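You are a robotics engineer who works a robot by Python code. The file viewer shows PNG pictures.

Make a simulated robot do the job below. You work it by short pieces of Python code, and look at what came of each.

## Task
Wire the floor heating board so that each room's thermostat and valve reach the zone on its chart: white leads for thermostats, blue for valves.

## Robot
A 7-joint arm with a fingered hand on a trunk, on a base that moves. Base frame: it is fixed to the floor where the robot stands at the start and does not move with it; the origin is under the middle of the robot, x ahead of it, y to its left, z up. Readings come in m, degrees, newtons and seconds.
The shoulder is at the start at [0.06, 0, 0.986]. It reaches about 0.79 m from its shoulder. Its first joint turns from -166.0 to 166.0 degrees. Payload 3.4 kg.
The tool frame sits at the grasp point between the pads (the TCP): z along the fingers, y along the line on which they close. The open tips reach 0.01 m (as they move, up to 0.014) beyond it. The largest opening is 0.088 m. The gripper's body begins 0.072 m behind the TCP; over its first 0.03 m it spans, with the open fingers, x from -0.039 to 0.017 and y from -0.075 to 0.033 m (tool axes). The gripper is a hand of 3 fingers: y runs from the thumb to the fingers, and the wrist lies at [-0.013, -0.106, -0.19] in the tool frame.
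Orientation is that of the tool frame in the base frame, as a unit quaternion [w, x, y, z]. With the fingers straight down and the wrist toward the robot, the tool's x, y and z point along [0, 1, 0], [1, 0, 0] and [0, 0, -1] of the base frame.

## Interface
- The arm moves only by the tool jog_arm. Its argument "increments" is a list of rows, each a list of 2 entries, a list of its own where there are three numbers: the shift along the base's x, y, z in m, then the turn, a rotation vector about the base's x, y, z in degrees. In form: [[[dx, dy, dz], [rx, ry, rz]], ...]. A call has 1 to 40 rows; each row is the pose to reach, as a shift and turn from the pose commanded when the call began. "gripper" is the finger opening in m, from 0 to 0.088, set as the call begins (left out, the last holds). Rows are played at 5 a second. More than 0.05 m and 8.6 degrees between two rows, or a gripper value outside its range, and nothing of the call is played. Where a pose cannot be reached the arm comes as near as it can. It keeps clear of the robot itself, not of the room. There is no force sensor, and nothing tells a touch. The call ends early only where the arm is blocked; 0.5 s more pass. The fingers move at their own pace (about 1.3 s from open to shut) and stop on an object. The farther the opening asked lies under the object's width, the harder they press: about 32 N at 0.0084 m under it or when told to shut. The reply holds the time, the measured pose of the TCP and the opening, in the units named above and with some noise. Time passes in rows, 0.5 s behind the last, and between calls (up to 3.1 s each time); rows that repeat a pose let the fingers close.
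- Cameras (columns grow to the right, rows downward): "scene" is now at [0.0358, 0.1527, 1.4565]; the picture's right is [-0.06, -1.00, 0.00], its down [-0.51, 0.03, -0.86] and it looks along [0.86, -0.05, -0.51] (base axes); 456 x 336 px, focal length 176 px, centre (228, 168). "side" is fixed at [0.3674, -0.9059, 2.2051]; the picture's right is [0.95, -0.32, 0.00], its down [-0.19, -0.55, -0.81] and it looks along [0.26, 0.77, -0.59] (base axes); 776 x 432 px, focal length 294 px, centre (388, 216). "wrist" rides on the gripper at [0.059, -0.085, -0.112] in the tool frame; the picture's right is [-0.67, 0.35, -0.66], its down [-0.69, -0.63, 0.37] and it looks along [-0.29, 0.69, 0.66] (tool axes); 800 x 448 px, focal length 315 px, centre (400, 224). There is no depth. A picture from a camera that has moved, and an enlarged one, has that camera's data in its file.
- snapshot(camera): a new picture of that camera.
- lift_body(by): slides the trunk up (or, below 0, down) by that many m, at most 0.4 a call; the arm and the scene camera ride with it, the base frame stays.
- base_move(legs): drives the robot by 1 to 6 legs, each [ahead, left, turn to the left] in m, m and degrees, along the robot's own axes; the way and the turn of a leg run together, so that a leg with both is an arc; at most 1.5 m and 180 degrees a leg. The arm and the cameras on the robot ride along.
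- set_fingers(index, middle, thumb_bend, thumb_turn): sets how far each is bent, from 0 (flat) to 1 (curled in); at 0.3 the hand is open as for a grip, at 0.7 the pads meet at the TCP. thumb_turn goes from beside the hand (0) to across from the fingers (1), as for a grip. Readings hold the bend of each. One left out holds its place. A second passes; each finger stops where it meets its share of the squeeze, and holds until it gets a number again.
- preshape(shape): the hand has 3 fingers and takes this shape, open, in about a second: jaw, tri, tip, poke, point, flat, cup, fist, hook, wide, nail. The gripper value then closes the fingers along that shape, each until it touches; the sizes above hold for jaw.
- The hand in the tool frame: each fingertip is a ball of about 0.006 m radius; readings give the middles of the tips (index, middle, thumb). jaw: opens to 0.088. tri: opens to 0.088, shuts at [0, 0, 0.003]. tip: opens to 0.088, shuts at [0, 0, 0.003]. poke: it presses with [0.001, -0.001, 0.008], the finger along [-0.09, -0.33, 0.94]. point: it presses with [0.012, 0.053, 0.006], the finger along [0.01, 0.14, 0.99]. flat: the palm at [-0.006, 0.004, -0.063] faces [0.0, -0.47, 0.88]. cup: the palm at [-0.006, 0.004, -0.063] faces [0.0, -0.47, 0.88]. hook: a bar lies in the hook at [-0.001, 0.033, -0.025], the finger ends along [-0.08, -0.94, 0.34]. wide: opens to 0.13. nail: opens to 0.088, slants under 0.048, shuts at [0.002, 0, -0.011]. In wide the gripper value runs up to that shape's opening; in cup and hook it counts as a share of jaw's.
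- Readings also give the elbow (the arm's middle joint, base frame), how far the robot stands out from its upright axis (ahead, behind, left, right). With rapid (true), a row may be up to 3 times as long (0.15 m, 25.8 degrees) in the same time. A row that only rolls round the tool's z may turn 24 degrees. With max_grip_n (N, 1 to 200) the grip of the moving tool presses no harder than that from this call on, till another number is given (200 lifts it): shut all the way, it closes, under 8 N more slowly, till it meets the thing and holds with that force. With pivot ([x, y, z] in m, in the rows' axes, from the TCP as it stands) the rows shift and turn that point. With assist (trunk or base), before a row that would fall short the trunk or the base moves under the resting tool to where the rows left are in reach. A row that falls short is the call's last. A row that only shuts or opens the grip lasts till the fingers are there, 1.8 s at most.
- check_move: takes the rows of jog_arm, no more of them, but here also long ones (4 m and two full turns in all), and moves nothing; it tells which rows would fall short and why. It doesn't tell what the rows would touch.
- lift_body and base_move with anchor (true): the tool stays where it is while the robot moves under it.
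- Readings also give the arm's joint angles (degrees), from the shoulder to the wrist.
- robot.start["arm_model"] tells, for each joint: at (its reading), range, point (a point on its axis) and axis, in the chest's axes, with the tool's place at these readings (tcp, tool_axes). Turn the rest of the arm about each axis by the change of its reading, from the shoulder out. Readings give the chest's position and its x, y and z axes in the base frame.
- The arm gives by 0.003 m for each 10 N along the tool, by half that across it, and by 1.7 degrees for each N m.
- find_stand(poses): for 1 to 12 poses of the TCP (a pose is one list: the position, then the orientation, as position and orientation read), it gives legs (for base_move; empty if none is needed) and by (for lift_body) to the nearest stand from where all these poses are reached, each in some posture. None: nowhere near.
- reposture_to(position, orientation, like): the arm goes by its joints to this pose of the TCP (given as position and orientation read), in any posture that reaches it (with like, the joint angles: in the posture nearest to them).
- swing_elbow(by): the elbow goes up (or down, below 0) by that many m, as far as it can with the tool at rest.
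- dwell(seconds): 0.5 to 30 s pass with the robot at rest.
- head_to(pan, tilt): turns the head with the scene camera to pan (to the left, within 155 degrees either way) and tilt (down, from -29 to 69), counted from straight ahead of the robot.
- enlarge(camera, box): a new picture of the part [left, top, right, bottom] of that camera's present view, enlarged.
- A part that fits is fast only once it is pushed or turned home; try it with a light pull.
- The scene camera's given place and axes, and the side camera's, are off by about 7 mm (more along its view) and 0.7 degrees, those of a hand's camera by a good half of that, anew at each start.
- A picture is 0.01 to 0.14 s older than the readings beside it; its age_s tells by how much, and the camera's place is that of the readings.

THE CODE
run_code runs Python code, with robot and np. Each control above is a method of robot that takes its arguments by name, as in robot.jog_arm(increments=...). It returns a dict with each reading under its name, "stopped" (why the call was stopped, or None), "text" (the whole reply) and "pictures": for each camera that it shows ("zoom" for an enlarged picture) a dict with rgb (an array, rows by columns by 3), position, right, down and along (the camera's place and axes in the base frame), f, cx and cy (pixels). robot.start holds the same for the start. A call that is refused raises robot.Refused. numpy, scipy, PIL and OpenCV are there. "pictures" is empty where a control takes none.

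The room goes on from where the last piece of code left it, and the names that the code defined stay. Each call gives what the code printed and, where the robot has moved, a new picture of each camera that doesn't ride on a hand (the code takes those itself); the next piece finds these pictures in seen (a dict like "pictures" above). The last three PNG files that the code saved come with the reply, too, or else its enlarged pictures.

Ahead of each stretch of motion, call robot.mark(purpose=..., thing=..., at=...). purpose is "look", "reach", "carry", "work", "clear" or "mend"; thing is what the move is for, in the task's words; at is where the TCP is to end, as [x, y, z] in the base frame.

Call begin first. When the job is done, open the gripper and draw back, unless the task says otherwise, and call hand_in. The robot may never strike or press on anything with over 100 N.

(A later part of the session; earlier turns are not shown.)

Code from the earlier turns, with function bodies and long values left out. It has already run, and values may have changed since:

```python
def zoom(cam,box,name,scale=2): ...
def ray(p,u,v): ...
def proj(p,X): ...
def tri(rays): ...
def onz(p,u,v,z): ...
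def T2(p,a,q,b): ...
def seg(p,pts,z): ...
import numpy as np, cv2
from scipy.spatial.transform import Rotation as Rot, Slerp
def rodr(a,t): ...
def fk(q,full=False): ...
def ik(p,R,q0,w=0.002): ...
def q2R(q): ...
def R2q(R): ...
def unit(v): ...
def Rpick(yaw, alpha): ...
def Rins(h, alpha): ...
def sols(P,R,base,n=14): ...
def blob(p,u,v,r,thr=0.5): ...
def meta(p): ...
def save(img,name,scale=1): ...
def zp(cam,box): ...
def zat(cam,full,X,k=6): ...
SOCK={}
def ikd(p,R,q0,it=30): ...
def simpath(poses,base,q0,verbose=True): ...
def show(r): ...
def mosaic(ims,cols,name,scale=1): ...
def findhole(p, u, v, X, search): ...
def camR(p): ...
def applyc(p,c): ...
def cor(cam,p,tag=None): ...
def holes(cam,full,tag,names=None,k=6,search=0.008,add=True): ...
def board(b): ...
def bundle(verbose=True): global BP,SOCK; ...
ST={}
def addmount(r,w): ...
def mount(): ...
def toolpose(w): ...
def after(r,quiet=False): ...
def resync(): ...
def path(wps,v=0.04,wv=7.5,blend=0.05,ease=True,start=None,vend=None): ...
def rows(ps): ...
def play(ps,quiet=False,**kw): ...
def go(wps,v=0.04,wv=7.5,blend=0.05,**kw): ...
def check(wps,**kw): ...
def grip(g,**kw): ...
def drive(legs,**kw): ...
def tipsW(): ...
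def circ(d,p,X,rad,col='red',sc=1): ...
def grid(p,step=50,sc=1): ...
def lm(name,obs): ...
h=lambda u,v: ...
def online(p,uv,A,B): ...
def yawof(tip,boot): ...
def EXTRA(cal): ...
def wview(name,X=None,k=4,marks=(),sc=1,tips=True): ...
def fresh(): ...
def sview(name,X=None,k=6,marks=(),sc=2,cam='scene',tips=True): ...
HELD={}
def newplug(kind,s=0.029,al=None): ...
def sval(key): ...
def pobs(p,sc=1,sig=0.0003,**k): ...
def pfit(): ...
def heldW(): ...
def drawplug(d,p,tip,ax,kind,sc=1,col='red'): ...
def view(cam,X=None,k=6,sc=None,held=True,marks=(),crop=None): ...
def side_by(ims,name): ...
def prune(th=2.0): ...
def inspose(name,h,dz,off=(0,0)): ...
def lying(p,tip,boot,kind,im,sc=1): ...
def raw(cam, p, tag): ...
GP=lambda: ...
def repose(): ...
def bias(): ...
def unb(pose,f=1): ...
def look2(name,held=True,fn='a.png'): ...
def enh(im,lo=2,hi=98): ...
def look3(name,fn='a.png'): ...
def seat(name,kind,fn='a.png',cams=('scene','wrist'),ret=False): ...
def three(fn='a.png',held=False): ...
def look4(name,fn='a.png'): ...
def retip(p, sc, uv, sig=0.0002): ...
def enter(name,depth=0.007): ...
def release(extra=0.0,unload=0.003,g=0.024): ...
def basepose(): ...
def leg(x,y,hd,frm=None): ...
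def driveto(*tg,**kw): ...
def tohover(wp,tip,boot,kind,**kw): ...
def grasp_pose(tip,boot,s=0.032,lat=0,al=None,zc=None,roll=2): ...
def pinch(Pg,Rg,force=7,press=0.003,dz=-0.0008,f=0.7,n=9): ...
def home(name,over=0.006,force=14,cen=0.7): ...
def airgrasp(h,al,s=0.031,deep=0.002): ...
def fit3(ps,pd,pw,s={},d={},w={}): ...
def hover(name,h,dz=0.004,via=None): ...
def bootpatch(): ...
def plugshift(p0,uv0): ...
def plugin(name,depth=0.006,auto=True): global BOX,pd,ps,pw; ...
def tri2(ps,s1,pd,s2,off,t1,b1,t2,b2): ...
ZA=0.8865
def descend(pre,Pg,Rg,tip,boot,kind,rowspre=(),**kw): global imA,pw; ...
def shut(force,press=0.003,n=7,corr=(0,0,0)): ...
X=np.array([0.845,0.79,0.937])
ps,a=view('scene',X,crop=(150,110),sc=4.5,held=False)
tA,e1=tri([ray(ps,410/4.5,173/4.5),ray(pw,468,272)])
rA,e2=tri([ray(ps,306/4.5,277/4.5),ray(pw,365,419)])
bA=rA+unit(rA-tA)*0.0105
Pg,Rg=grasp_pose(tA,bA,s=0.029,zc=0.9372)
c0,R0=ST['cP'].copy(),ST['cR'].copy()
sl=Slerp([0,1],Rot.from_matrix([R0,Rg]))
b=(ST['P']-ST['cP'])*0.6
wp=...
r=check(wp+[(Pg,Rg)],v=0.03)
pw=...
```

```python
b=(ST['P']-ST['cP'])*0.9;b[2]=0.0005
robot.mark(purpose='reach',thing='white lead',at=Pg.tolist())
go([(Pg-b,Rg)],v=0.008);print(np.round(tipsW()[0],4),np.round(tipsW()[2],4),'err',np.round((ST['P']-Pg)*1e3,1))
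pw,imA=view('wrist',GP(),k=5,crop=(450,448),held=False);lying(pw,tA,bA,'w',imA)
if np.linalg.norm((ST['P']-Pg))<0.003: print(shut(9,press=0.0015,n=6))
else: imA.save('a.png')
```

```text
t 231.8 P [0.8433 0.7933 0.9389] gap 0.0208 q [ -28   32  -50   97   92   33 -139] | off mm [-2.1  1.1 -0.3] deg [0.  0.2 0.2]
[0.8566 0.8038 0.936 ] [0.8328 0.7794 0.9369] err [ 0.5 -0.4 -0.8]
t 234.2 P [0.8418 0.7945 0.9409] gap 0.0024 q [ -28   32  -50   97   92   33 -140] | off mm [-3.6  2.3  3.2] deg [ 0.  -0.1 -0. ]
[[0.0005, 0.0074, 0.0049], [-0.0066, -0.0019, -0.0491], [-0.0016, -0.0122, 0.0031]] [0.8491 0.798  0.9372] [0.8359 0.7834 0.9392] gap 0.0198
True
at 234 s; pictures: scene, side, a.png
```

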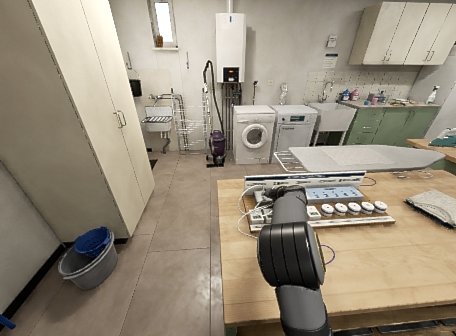

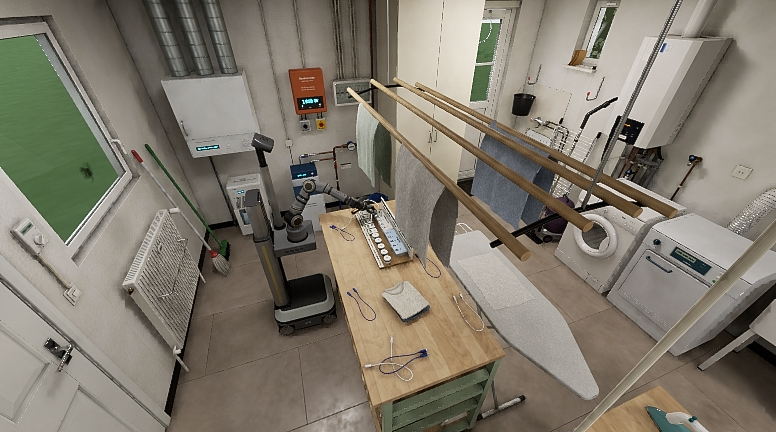

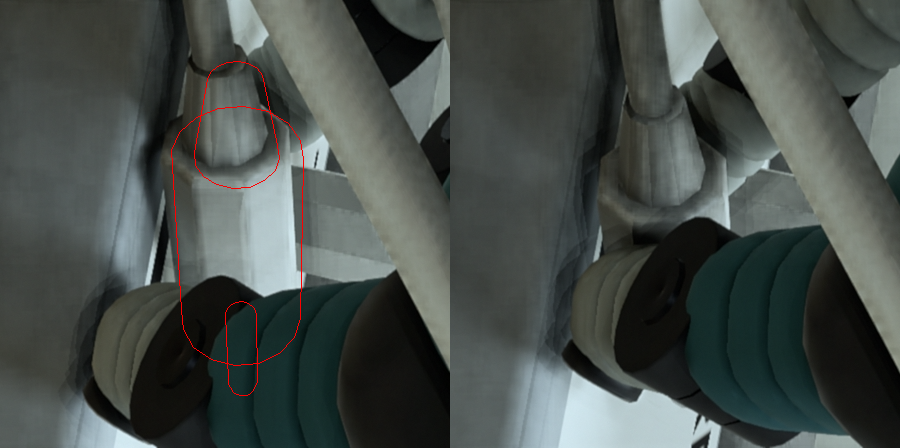

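```python
AL=36;newplug('w',s=0.030,al=36)
c0,R0=ST['cP'].copy(),ST['cR'].copy()
P1,R1=inspose('ZT3',58,0.025);sl=Slerp([0,1],Rot.from_matrix([R0,R1]))
wp=[(c0+[0,0,0.04],R0),(np.array([0.84,0.77,1.03]),sl(0.45).as_matrix()),(P1+[-0.012,0,0.025],sl(0.95).as_matrix()),(P1,R1)]
r=check(wp,v=0.025,wv=7)
if 'every row' in r['text']:
    robot.mark(purpose='carry',thing='white lead',at=(SOCK['ZT3']+[0,0,0.018]).tolist())
    go(wp,v=0.025,wv=7,blend=0.02);print(ST['r']['fingertips'])
    ps,pd,pw=three()
```

```text
every row is in reach
fingertips at the last pose, as now bent (base frame): [[0.888, 0.74, 0.987], [0.854, 0.704, 1.011], [0.87, 0.748, 0.985]]
t 238.8 P [0.8782 0.7407 0.987 ] gap 0.0007 q [ -2  45 -45  75  99  55 -26] | off mm [-2.9  0.6 -1.2] deg [-0.2 -0.  -0.1]
[[-0.0003, 0.0082, 0.0047], [-0.0075, -0.0031, -0.0459], [-0.0017, -0.012, 0.0037]]
at 239 s; pictures: scene, side, a.png
```

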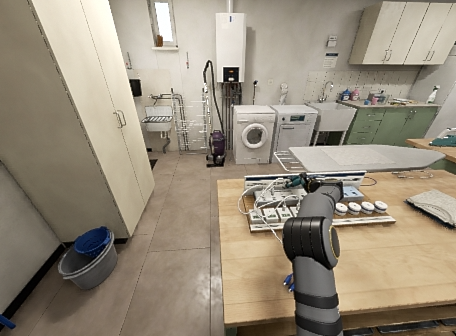

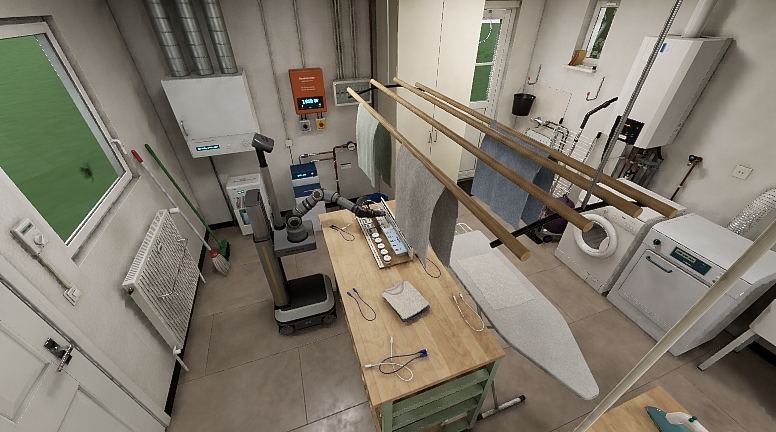

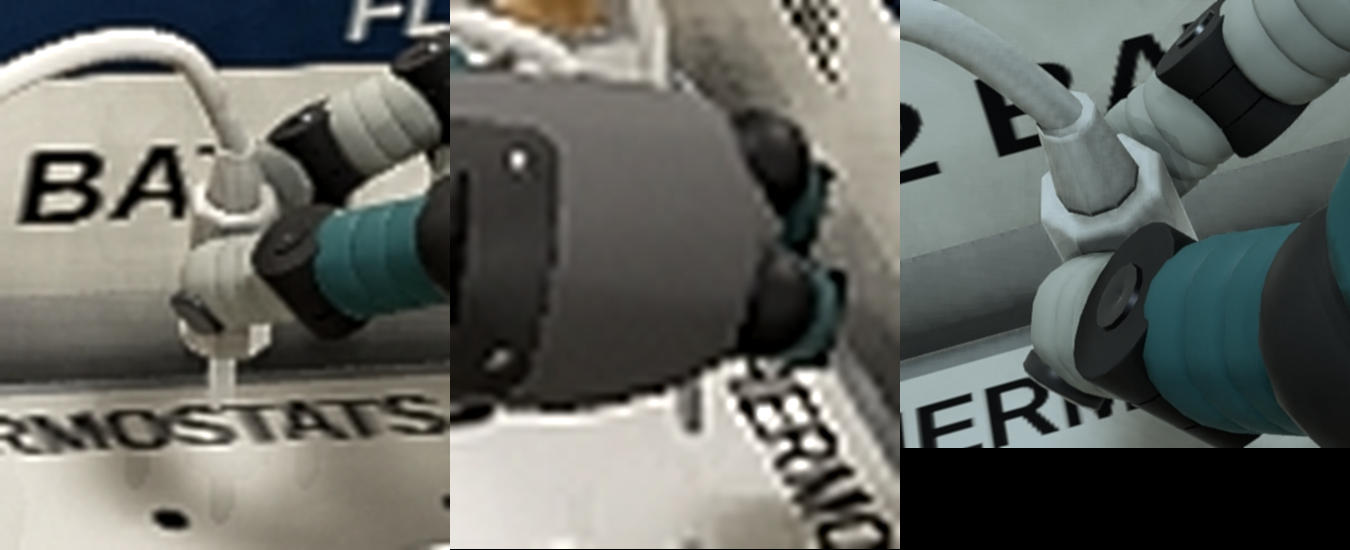

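```python
fit3(ps,pd,pw,dict(tip=(222,408),boot=(235,154)),dict(tip=(244,433)),dict(boot=(167,115),rear=(203,190)))
hover('ZT3',64);ps,pd,pw=look4('ZT3')
```

```text
tip(tool) mm [-27.8   1.5  20.3] sd [0.3 0.4 0.3] side 5.7 pitch 5.1 deg s 31.4 res [-0.6 -0.8  0.6 -1.8 -0.8  2.4 -0.1  2.  -0.7  0.4  0.4 -0.   0.5  1.2  0.4]
(array([0.8795, 0.7398, 0.9526]), array([ 0.0365, -0.1303, -0.9908]))
t 239.7 P [0.8814 0.7408 0.9661] gap 0.0006 q [  6  52 -41  65 100  65 -21] | off mm [-1.8  1.  -1.6] deg [ 0.1 -0.2 -0.2]
[[0.0007, 0.0097, 0.0047], [-0.0075, -0.0031, -0.0459], [-0.0016, -0.011, 0.0021]]
tip-hole mm [0.6 0.6 1.4] axis [ 0.0027  0.0011 -1.    ]
at 240 s; pictures: scene, side, a.png
```

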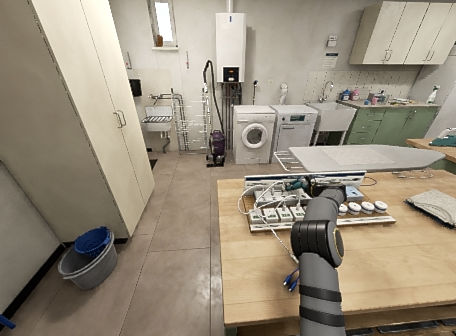

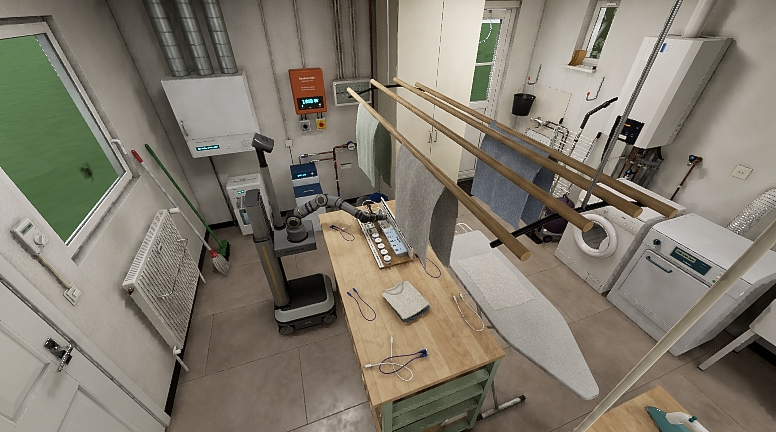

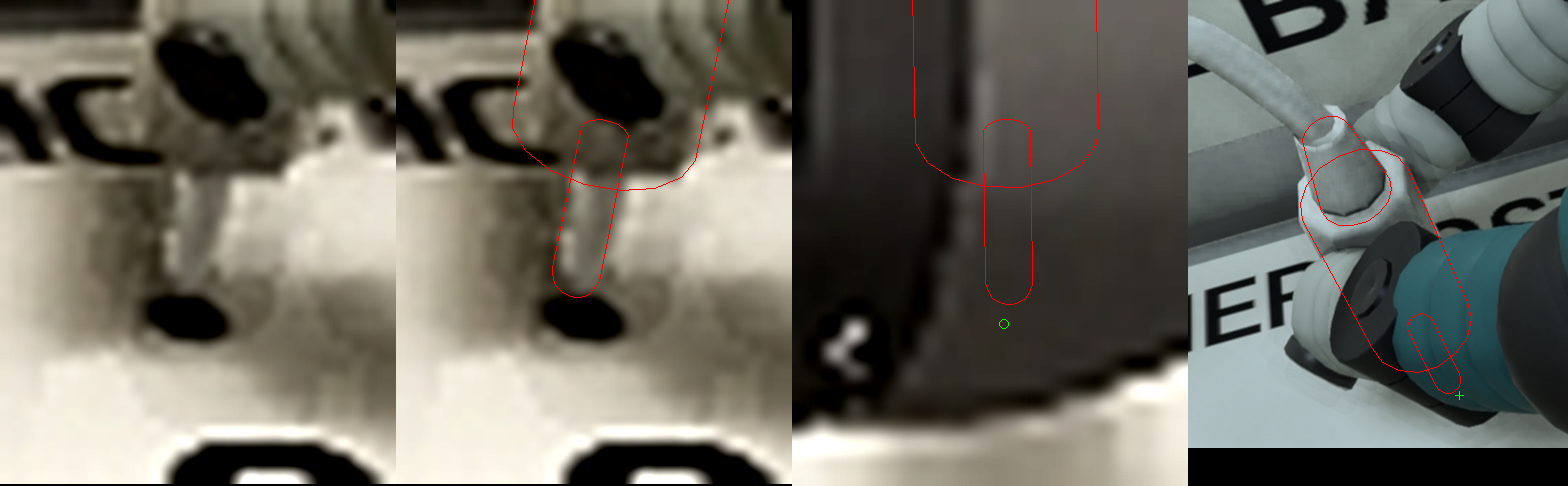

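```python
import inspect
retip(ps,11,(187,292)); print(plugin('ZT3'))
```

```text
retip [-0.2 -0.7  0.2]
shift [-0.4  0.1 -1.6]
t 241.3 P [0.8824 0.7409 0.9602] gap 0.0009 q [  5  54 -43  65 102  65 -22] | off mm [-0.5  1.1  1. ] deg [ 0.  -0.3 -0.3]
[[0.0008, 0.0088, 0.0042], [-0.0075, -0.0031, -0.0459], [-0.0004, -0.0122, 0.0027]] [ 1.5  0.1 -4.4]
plug shift mm [-1.1 -0.9] score 0.89 depth -4.4
t 242.9 P [0.881  0.7394 0.9468] gap 0.0024 q [  5  54 -42  66 102  65 -24] | off mm [-0.8 -0.4  3.3] deg [ 0.  -0.5 -0.3]
[[0.002, 0.0089, 0.0038], [-0.0073, -0.0026, -0.0491], [0.0006, -0.0099, 0.0031]] [  0.2  -1.5 -17.8]
True
at 243 s; pictures: scene, side, a.png
```

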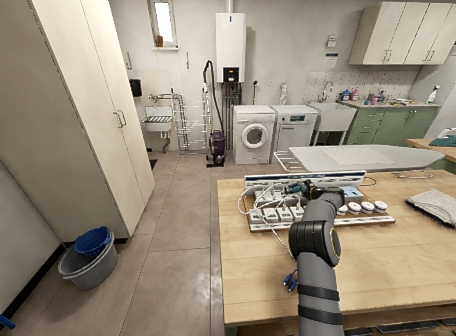

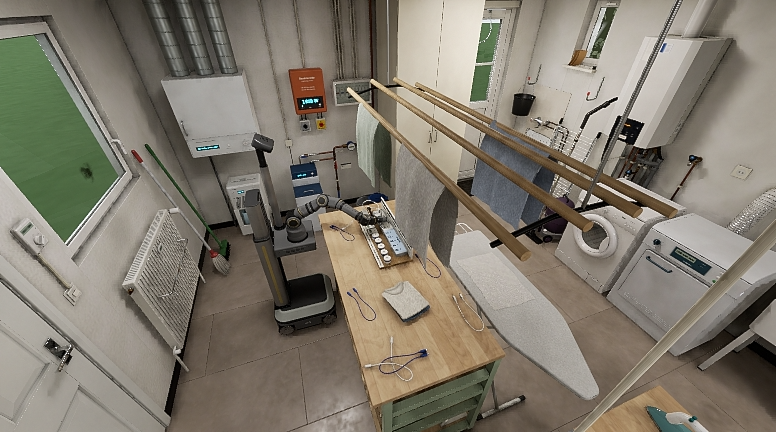

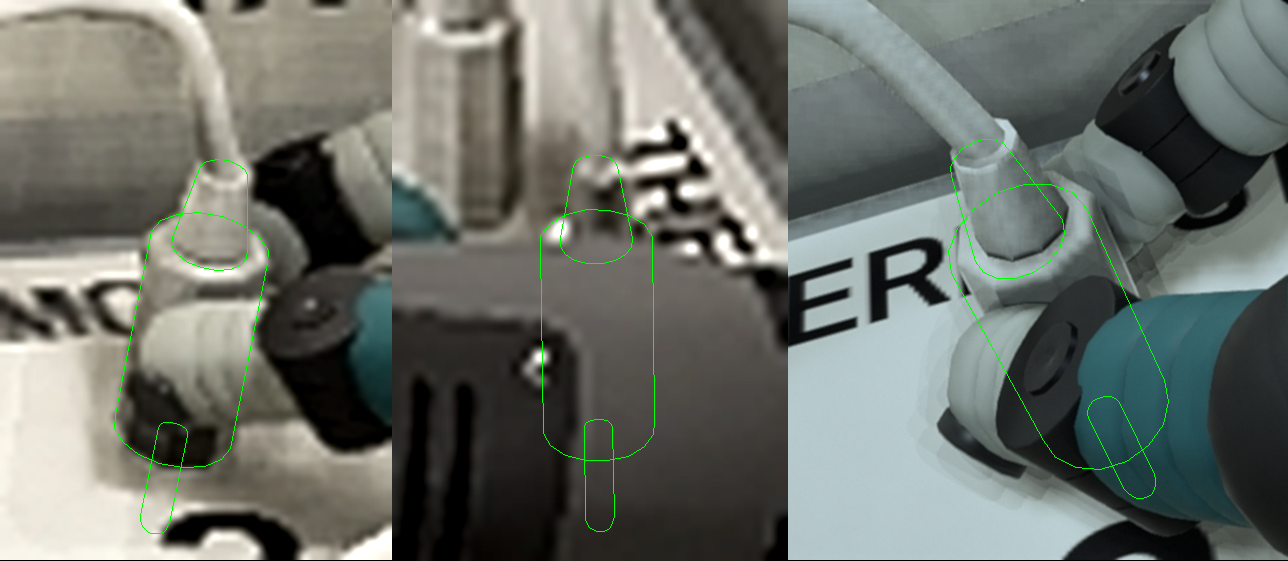

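```python
X=np.array([0.60,0.78,0.89])
ps,a=view('scene',X,k=4,crop=(456,336),sc=1.6,held=False)
pd,c=view('side',X,k=6,crop=(420,360),sc=1.5,held=False)
side_by([enh(a,1,99.5),enh(c,1,99.5)],'a.png');print(a.size,c.size,ps['f'],pd['f'])
```

```text
(729, 537) (630, 540) 704.2 1766.9
at 243 s; pictures: a.png
```

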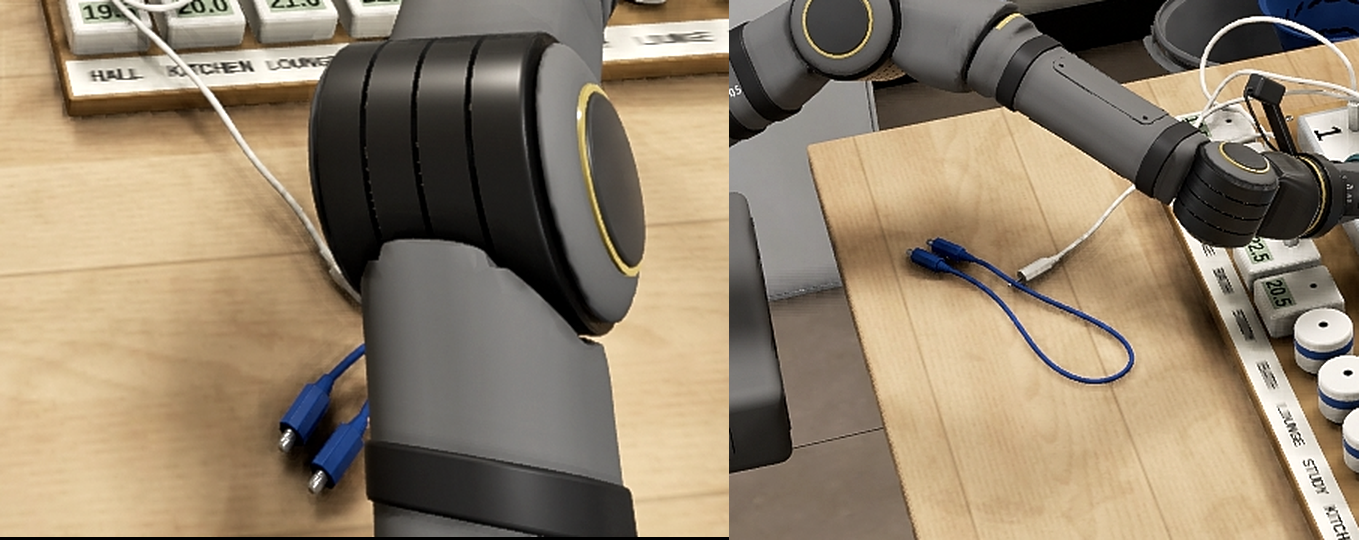

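```python
t0=onz(pd,(1011-729)/1.5,283/1.5,ZA);b0=onz(pd,(1058-729)/1.5,257/1.5,ZA);print(t0,b0,yawof(t0,b0),np.linalg.norm(t0-b0))
pd,c=view('side',(t0+b0)/2,crop=(70,60),sc=10,held=False);c=enh(c,1,99.5);c2=c.copy();lying(pd,t0,b0,'w',c2,10);side_by([c,c2],'a.png')
```

```text
[0.5724 0.7778 0.8865] [0.615  0.799  0.8865] -153.53088804573767 0.04751235977451626
at 243 s; pictures: a.png
```

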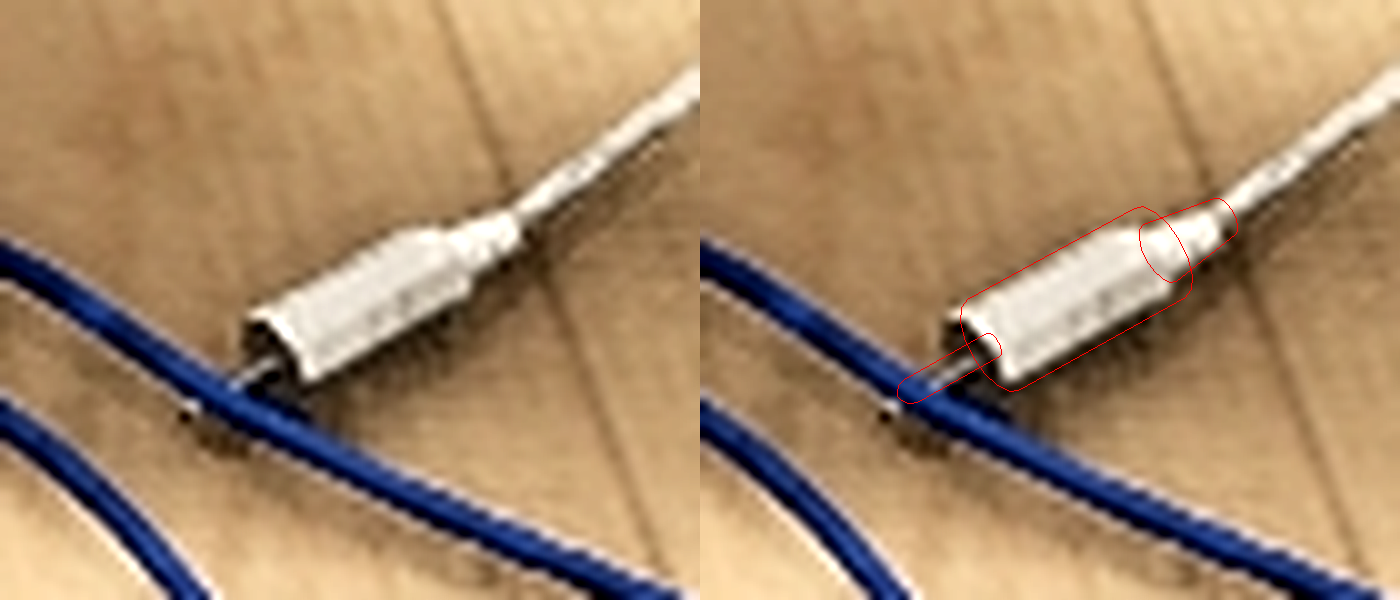

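```python
tip=onz(pd,18.7,41.2,ZA);boot=onz(pd,52.0,22.8,ZA);print(tip,boot,yawof(tip,boot),np.linalg.norm(tip-boot))
Pg,Rg=grasp_pose(tip,boot,0.031,al=44)
pre,back=release(unload=0.005)
print(back[0],Pg)
mid=((back[0]+Pg)/2*[1,1,0]+[0,0,1.03],Rpick(-115,25))
wp=[back,(back[0]+[-0.04,-0.02,0.05],back[1]),mid,(Pg+[0,0,0.09],Rg),(Pg+[0,0,0.05],Rg)]
print(check(wp))
print(Rins(64,36),Rpick(-90,36),Rg)
```

```text
[0.5704 0.7754 0.8865] [0.6155 0.7978 0.8865] -153.58780708502047 0.05041158928899327
[0.8687 0.708  0.9809] [0.6002 0.7892 0.8889]
every row is in reach
fingertips at the last pose, as now bent (base frame): [[0.601, 0.781, 0.935], [0.623, 0.806, 0.979], [0.593, 0.798, 0.935]]
{'stopped': None, 'text': 'every row is in reach\nfingertips at the last pose, as now bent (base frame): [[0.601, 0.781, 0.935], [0.623, 0.806, 0.979], [0.593, 0.798, 0.935]]', 'every row is in reach': '', 'fingertips at the last pose, as now bent (base frame)': [[0.601, 0.781, 0.935], [0.623, 0.806, 0.979], [0.593, 0.798, 0.935]], 'pictures': {}}
[[ 0.2577  0.8988  0.3546]
 [ 0.5283 -0.4384  0.7271]
 [ 0.809   0.     -0.5878]] [[-0.      1.      0.    ]
 [ 0.809   0.     -0.5878]
 [-0.5878  0.     -0.809 ]] [[ 0.655   0.4446 -0.611 ]
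 [ 0.2983 -0.8951 -0.3315]
 [-0.6942  0.0349 -0.7189]]
at 243 s; pictures: scene, side
```

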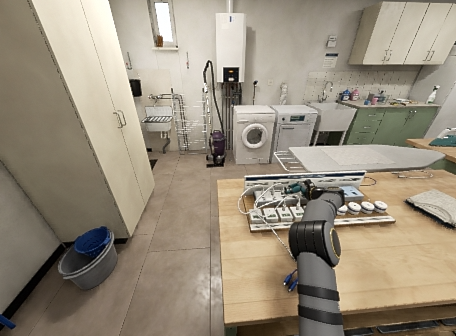

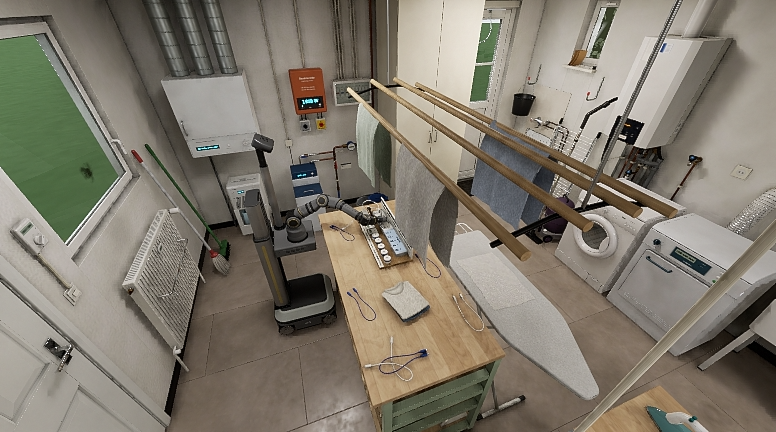

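```python
HELD.clear()
robot.mark(purpose='clear',thing='white lead',at=back[0].tolist())
ps_=pre+path(wp,start=pre[-1],blend=0.03)
print(len(ps_))
play(ps_[:7],gripper=0.024) if False else None
robot.mark(purpose='reach',thing='white lead',at=Pg.tolist())
play(ps_,gripper=0.024)
ims=seat('ZT3','w',cams=('scene','side'),ret=True)
pw,b=view('wrist',(tip+boot)/2+[0,0,0.008],k=3.5);lying(pw,tip,boot,'w',b)
side_by(ims+[b],'a.png')
```

```text
24
t 248.8 P [0.5964 0.7889 0.9394] gap 0.0232 q [-70  78 -99 105  23  75  16] | off mm [-3.8 -0.3  0.5] deg [-0.1  0.1  0.4]
at 249 s; pictures: scene, side, a.png
```

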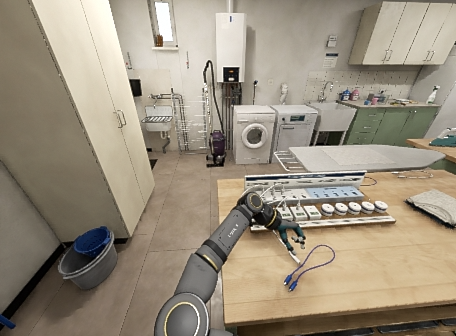

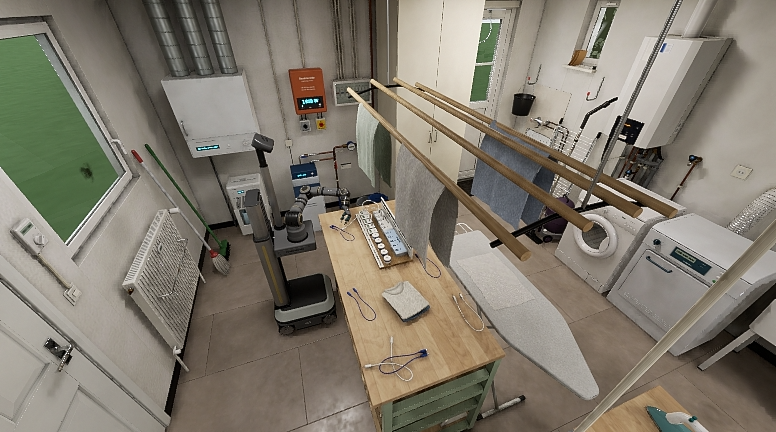

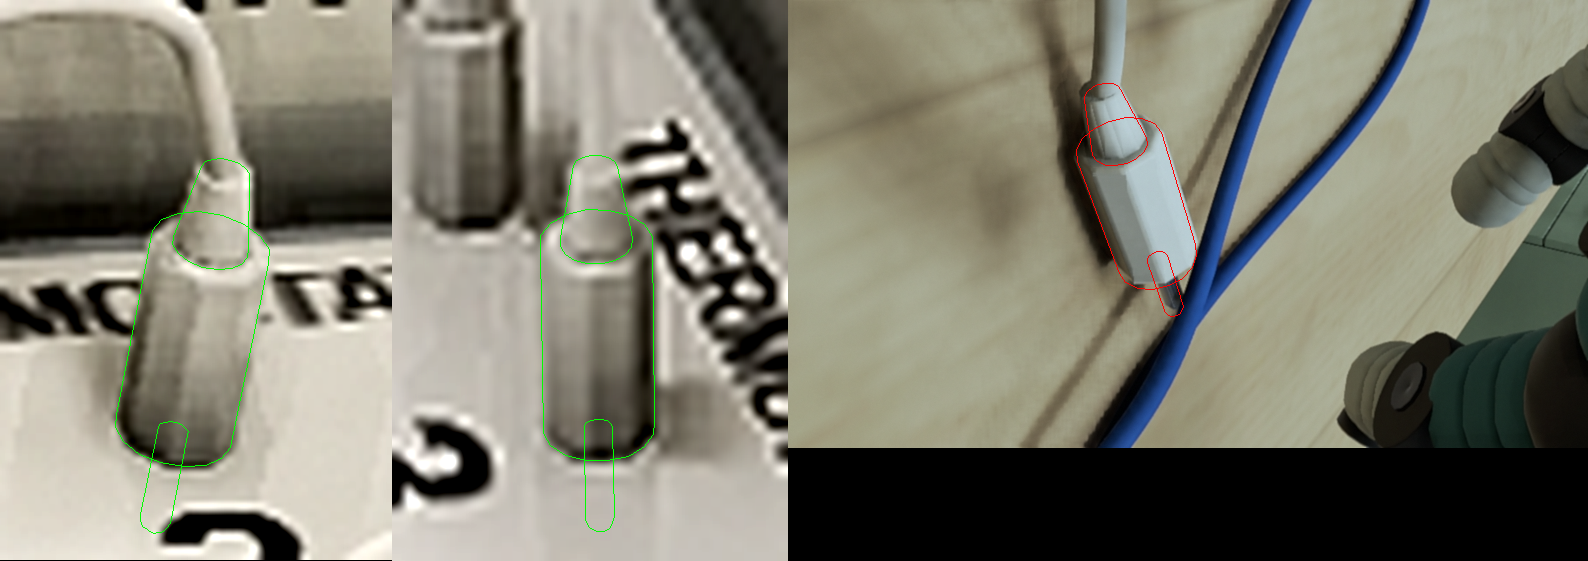

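```python
b_=(ST['P']-ST['cP'])*0.7;b_[2]=0.0012
play([(Pg-b_+[0,0,z],Rg) for z in (0.04,0.026,0.013,0.004,0.0)])
print(np.round(tipsW()[0],4),np.round(tipsW()[2],4),'err',np.round((ST['P']-Pg)*1e3,1))
pw,imA=view('wrist',GP(),k=5,crop=(450,448),held=False);lying(pw,tip,boot,'w',imA);imA.save('a.png')
```

```text
t 250.4 P [0.6006 0.7912 0.889 ] gap 0.0232 q [-70  83 -93 107  28  72  19] | off mm [-2.3  1.8  1.3] deg [-0.1  0.1  0.2]
[0.6064 0.7736 0.8869] [0.5897 0.8075 0.8862] err [0.3 2.  0.1]
at 250 s; pictures: scene, side, a.png
```

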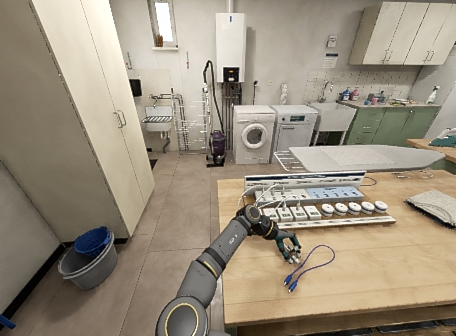

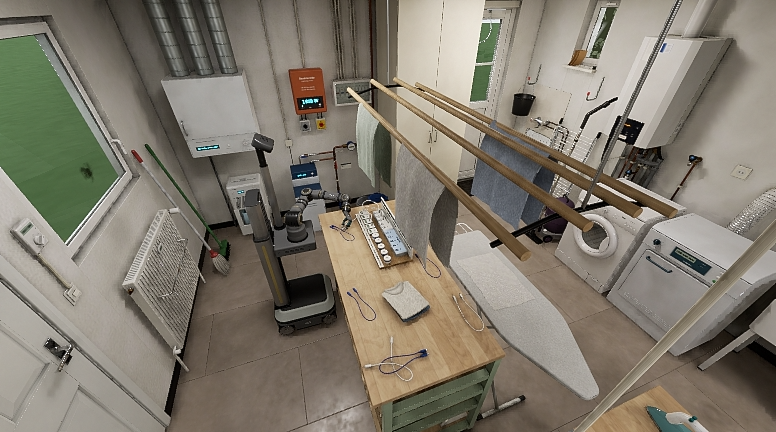

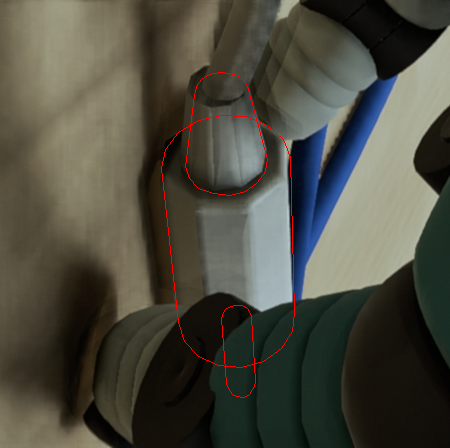

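```python
print(shut(9,corr=(0,-0.001,0)))
```

```text
t 252.4 P [0.6017 0.7884 0.8897] gap 0.0053 q [-70  83 -93 107  28  71  20] | off mm [-1.1 -0.   5. ] deg [-0.5 -0.   0.3]
[[0.0016, 0.0092, 0.003], [-0.0071, -0.0027, -0.0465], [-0.0015, -0.0108, 0.0023]] [0.6051 0.7797 0.8868] [0.5945 0.7969 0.8886] gap 0.0203
True
at 252 s; pictures: scene, side, a.png
```

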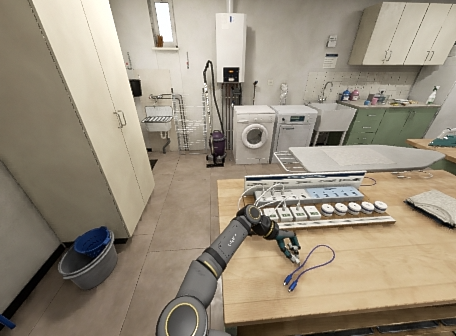

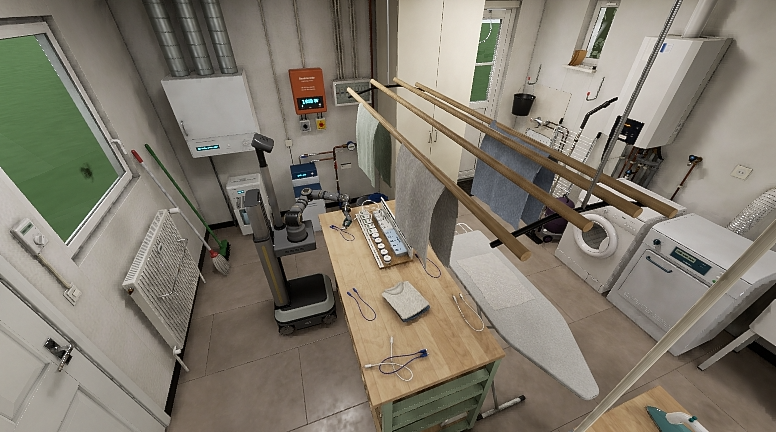

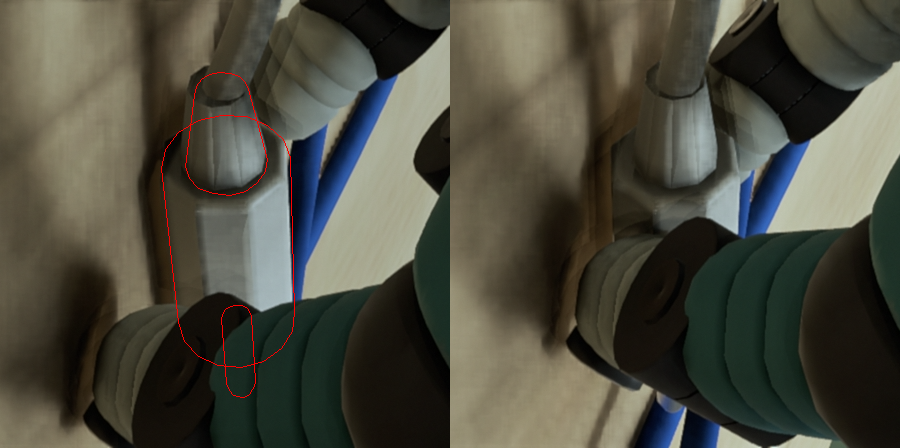

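```python
X=SOCK['T1']+[0.01,-0.03,0.03]
ps,a=view('scene',X,k=6,crop=(456,336),sc=1.6,held=False,marks=[SOCK['T1'],SOCK['T2']])
pd,c=view('side',X,k=6,crop=(300,270),sc=2,held=False,marks=[SOCK['T1'],SOCK['T2']])
side_by([enh(a,1,99.5),enh(c,1,99.5)],'a.png')
newplug('w',0.031,40)
P1,R1=inspose('T1',42,0.03);print(P1,R1)
d_=unit((tip-boot)*[1,1,0]);c0=ST['cP'].copy()
wp=[(c0+[0,0,0.006],Rg),(c0-d_*0.018+[0,0,0.012],Rg),(c0-d_*0.04+[0,0,0.06],Rpick(-150,30)),(P1+[-0.09,-0.03,0.015],Rpick(-142,-25)),(P1+[-0.04,-0.01,0.005],R1),(P1,R1)]
print(check(wp)['text'])
```

```text
[0.7818 0.8852 0.9871] [[ 0.4777  0.6691  0.5693]
 [ 0.4301 -0.7431  0.5126]
 [ 0.766   0.     -0.6428]]
every row is in reach
fingertips at the last pose, as now bent (base frame): [[0.788, 0.881, 0.985], [0.748, 0.861, 1.012], [0.773, 0.894, 0.985]]
every row is in reach
fingertips at the last pose, as now bent (base frame): [[0.788, 0.881, 0.985], [0.748, 0.861, 1.012], [0.773, 0.894, 0.985]]
at 252 s; pictures: scene, side, a.png
```

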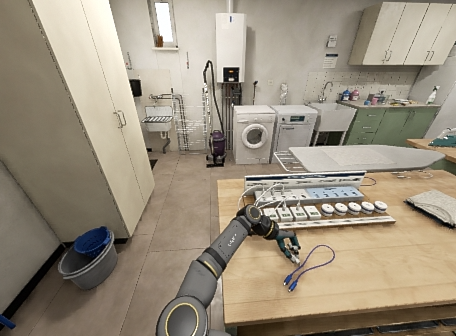

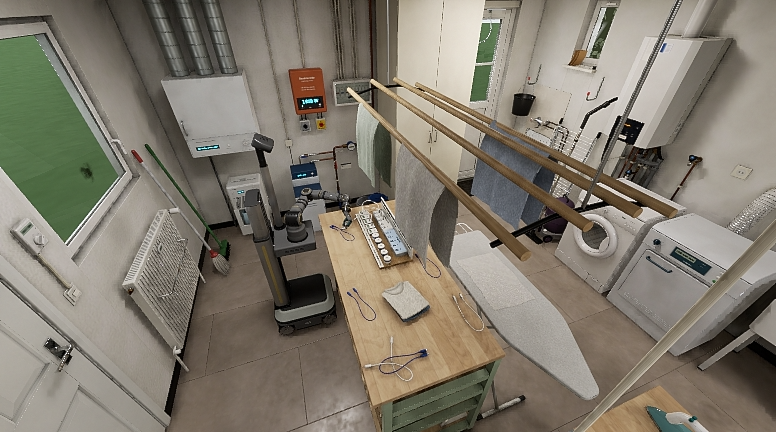

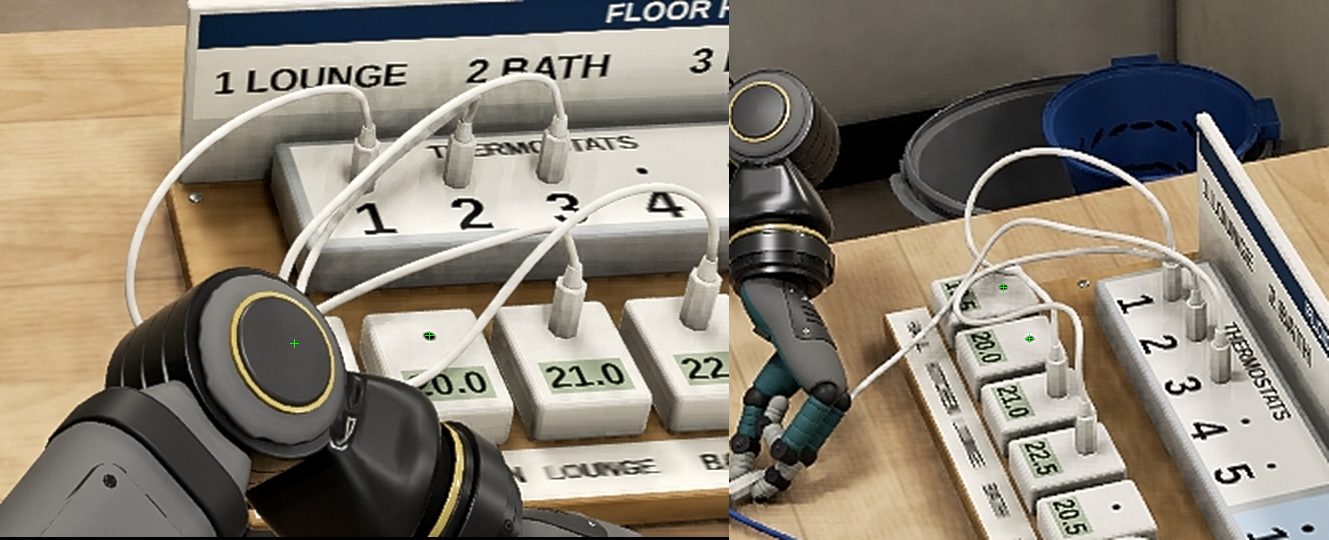

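```python
P1,R1=inspose('T1',42,0.05)
wp=[(c0+[0,0,0.006],Rg),(c0-d_*0.018+[0,0,0.012],Rg),(c0-d_*0.04+[0,0,0.06],Rpick(-150,30)),(P1+[-0.08,-0.03,0.02],Rpick(-142,-25)),(P1+[-0.02,-0.005,0.012],R1),(P1,R1)]
robot.mark(purpose='carry',thing='white lead',at=inspose('T1',42,0.0)[0].tolist())
ps_=[(c0+[0,0,0.005],Rg),(c0-d_*0.006+[0,0,0.008],Rg),(c0-d_*0.018+[0,0,0.013],Rg)]
ps_+=path(wp[2:],start=ps_[-1],v=0.03,wv=7,blend=0.03)
r=robot.check_move(increments=rows(ps_));print(len(ps_),r['text'])
if 'every row' in r['text']:
    play(ps_);print(ST['r']['fingertips']);ps,pd,pw=three(held=True)
```

```text
19 every row is in reach
fingertips at the last pose, as now bent (base frame): [[0.788, 0.881, 1.005], [0.748, 0.861, 1.032], [0.773, 0.894, 1.005]]
t 256.8 P [0.7789 0.8863 1.0069] gap 0.0074 q [-80  30 -95 119  99  26 -16] | off mm [-3.   1.2 -0.2] deg [ 0.2 -0.1 -0.1]
[[0.0003, 0.0077, 0.004], [-0.0075, -0.0016, -0.049], [-0.0017, -0.0135, 0.002]]
at 257 s; pictures: scene, side, a.png
```

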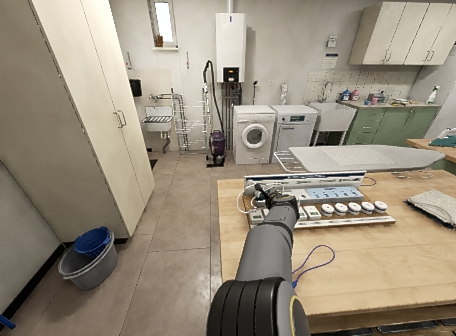

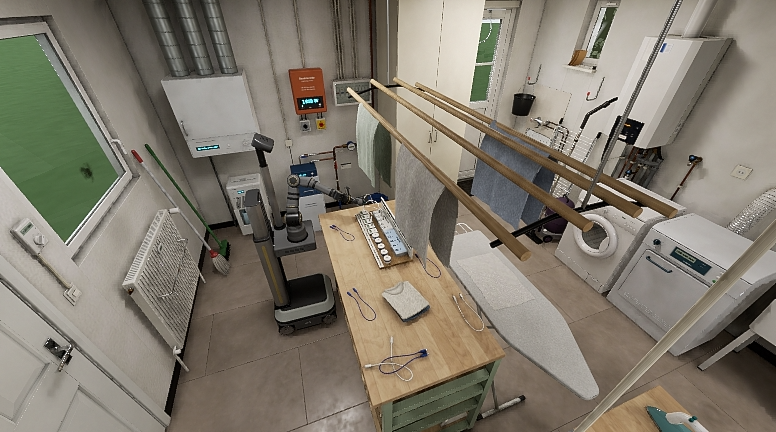

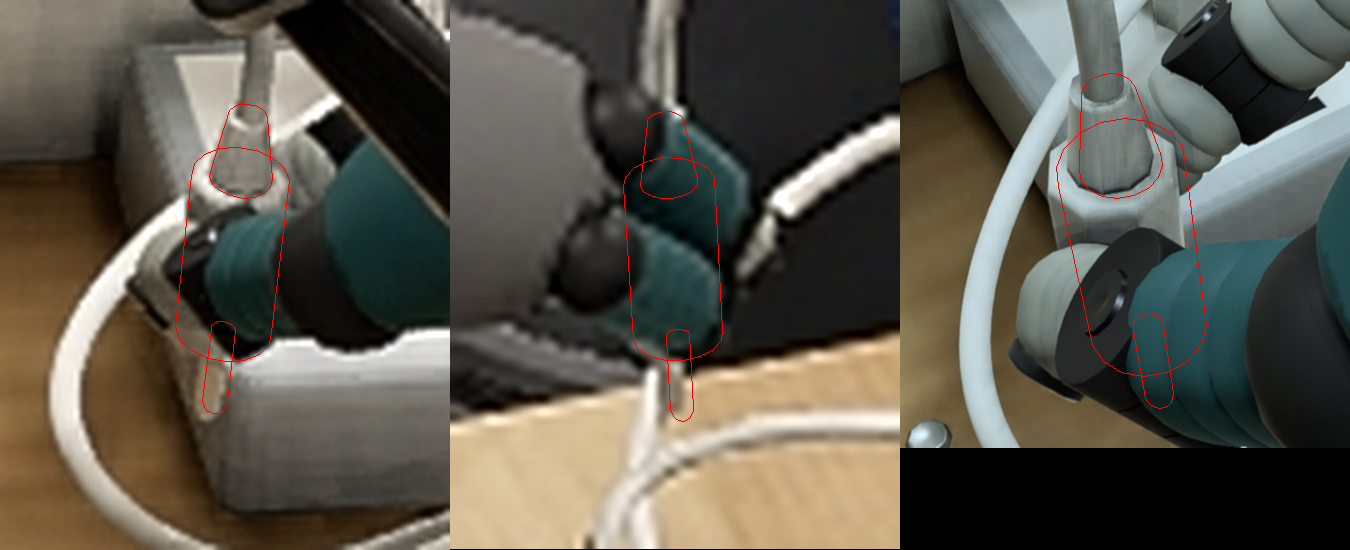

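```python
fit3(ps,pd,pw,dict(tip=(210,419),boot=(252,120)),dict(tip=(224,410)),dict(boot=(201,88),rear=(213,178)))
X=SOCK['T1']+[0.0,-0.0,0.03]
ps,a=view('scene',X,crop=(180,180),sc=3,held=True,marks=[SOCK['T1'],SOCK['T2']])
pd,c=view('side',X,crop=(108,108),sc=5,held=True,marks=[SOCK['T1'],SOCK['T2']])
side_by([enh(a,1,99.5),enh(c,1,99.5)],'a.png')
pw,b=view('wrist',GP(),k=1,held=True,marks=[SOCK['T1']]);b.save('b.png')
```

```text
tip(tool) mm [-23.7  -2.7  22. ] sd [0.3 0.4 0.4] side -1.3 pitch -0.1 deg s 29.8 res [-0.6 -0.9 -1.7 -0.7 -1.2  1.3  1.6  1.6  1.6 -1.2  1.2  0.1 -0.4 -0.3 -0. ]
(array([0.7783, 0.8895, 0.9747]), array([-0.0129,  0.0211, -0.9997]))
at 257 s; pictures: a.png, b.png
```

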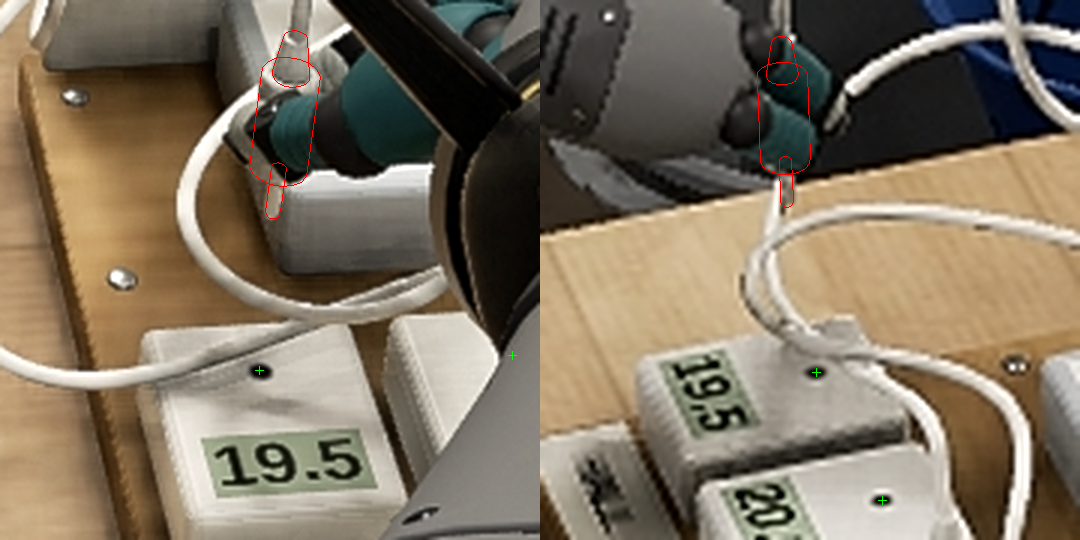

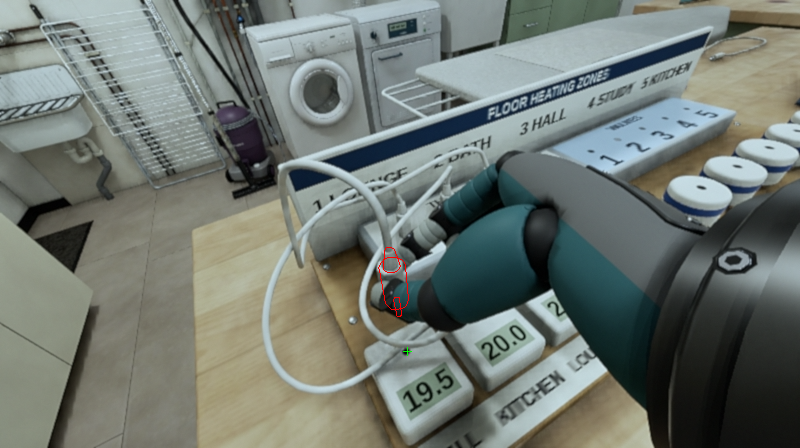

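```python
from scipy.interpolate import splprep,splev
def dens(pts,n=300):
    pts=np.array(pts,float);tck,_=splprep(pts.T,s=0,k=min(3,len(pts)-1));return np.array(splev(np.linspace(0,1,n),tck)).T
def curve3(p,s1,A,q,s2,B,off=0,n=16,th=0.0012):
    Bd=dens(B);out=[]
    for a_ in dens(A,n):
        r1=ray(p,a_[0]/s1,a_[1]/s1);es=[]
        for b_ in Bd:
            o2,d2=ray(q,(b_[0]-off)/s2,b_[1]/s2);nn=np.cross(r1[1],d2);es.append((o2-r1[0])@nn/np.linalg.norm(nn))
        es=np.array(es);ks=np.where(es[:-1]*es[1:]<=0)[0]
        out.append([tri([r1,ray(q,(Bd[k][0]-off)/s2,Bd[k][1]/s2)])[0] for k in ks])
    return out
for A,B in [([(245,100),(205,140),(187,200),(205,260),(260,303),(320,315),(380,308),(440,288)],[(540,240),(450,222),(370,212),(290,218),(230,240),(208,280),(218,315),(255,340),(310,350),(380,358),(440,385),(478,440),(478,520)]),
  ([(0,355),(60,378),(130,378),(200,360),(280,333),(350,307),(440,272)],[(310,90),(240,180),(228,240),(230,280),(250,320),(290,350),(350,385),(390,425),(400,500)])]:
    for c_ in curve3(ps,3,A,pd,5,B): print([np.round((x-SOCK['T1'])*1e3).tolist() for x in c_])
    print()
```

```text
[[53.0, -4.0, 36.0]]
[[48.0, 2.0, 34.0]]
[[40.0, 8.0, 34.0]]
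[[31.0, 13.0, 34.0]]
[[21.0, 16.0, 34.0]]
[[11.0, 17.0, 34.0]]
[[2.0, 16.0, 35.0]]
[[-5.0, 13.0, 35.0]]
[[-11.0, 9.0, 34.0], [24.0, -1.0, 0.0], [49.0, -7.0, -23.0]]
[[-14.0, 4.0, 33.0], [14.0, -4.0, 6.0], [49.0, -15.0, -28.0]]
[[-17.0, -2.0, 34.0], [5.0, -9.0, 12.0], [48.0, -21.0, -29.0]]
[[-18.0, -8.0, 34.0], [-1.0, -14.0, 17.0], [46.0, -28.0, -28.0]]
[[-19.0, -14.0, 35.0], [-6.0, -19.0, 23.0], [44.0, -35.0, -25.0]]
[[-20.0, -20.0, 37.0], [-11.0, -24.0, 28.0], [42.0, -41.0, -22.0]]
[[-20.0, -26.0, 40.0], [-13.0, -29.0, 33.0], [40.0, -47.0, -18.0]]
[[-21.0, -32.0, 43.0], [-14.0, -34.0, 36.0], [39.0, -53.0, -14.0]]

[[4.0, 60.0, 5.0]]
[[1.0, 53.0, 2.0]]
[[-0.0, 47.0, 1.0]]
[[-1.0, 40.0, 0.0]]
[[-1.0, 33.0, 0.0]]
[[-1.0, 26.0, 2.0], [16.0, 22.0, -15.0], [29.0, 19.0, -29.0]]
[[-2.0, 19.0, 4.0], [10.0, 16.0, -7.0], [30.0, 12.0, -27.0]]
[[-2.0, 13.0, 7.0], [6.0, 11.0, -1.0], [29.0, 5.0, -23.0]]
[[-2.0, 6.0, 9.0], [2.0, 5.0, 6.0], [28.0, -2.0, -20.0]]
[[26.0, -8.0, -15.0]]
[[25.0, -15.0, -11.0]]
[[23.0, -21.0, -7.0]]
[[22.0, -27.0, -2.0]]
[[-8.0, -23.0, 29.0], [-6.0, -24.0, 27.0], [20.0, -33.0, 3.0]]
[[-11.0, -29.0, 35.0], [-6.0, -31.0, 30.0], [18.0, -39.0, 8.0]]
[[-13.0, -34.0, 40.0], [-6.0, -37.0, 33.0], [16.0, -44.0, 12.0]]
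at 257 s; pictures: none, as the robot has not moved
```

```python
print(onz(ps,260/3,325/3,0.9244)-SOCK['T1'])
dp,dR=bias();b_=np.array([dp[0]*.5,dp[1]*.5,0.001])
Pz,R1=inspose('T1',42,0.0)
pts=[(-7,4,42),(-9,6,28),(-10,6,15),(-10,6,6),(-7,6,3.5),(1,6,3.5),(9,6,3.5),(16,6,3.5),(15,5,4),(8,2,4),(2,0,4),(0,0,4)]
robot.mark(purpose='carry',thing='white lead',at=Pz.tolist())
play([(Pz-b_+np.array(p_)*1e-3,R1) for p_ in pts]);print(ST['r']['fingertips'])
ps,pd,pw=look4('T1')
X=SOCK['T1']+[0.0,-0.0,0.02]
_,a=view('scene',X,crop=(150,150),sc=3,held=False,marks=[SOCK['T1'],SOCK['T2']])
_,c=view('side',X,crop=(90,90),sc=5,held=False,marks=[SOCK['T1'],SOCK['T2']])
_,b=view('wrist',SOCK['T1'],k=2.5,crop=(450,448),held=False,marks=[SOCK['T1']])
side_by([enh(a,1,99.5),enh(c,1,99.5),b],'b.png')
```

```text
[ 0.0145 -0.0029 -0.    ]
t 259.7 P [0.7835 0.883  0.9592] gap 0.0074 q [-71  37 -86 123 120  30 -33] | off mm [-0.9 -1.1 -0.5] deg [-0.1 -0.2 -0.1]
[[0.0013, 0.0091, 0.0038], [-0.007, -0.001, -0.0472], [-0.0012, -0.0125, 0.0031]]
tip-hole mm [ 0.7 -1.7  2.5] axis [ 0.0038 -0.0014 -1.    ]
at 260 s; pictures: scene, side, a.png, b.png
```

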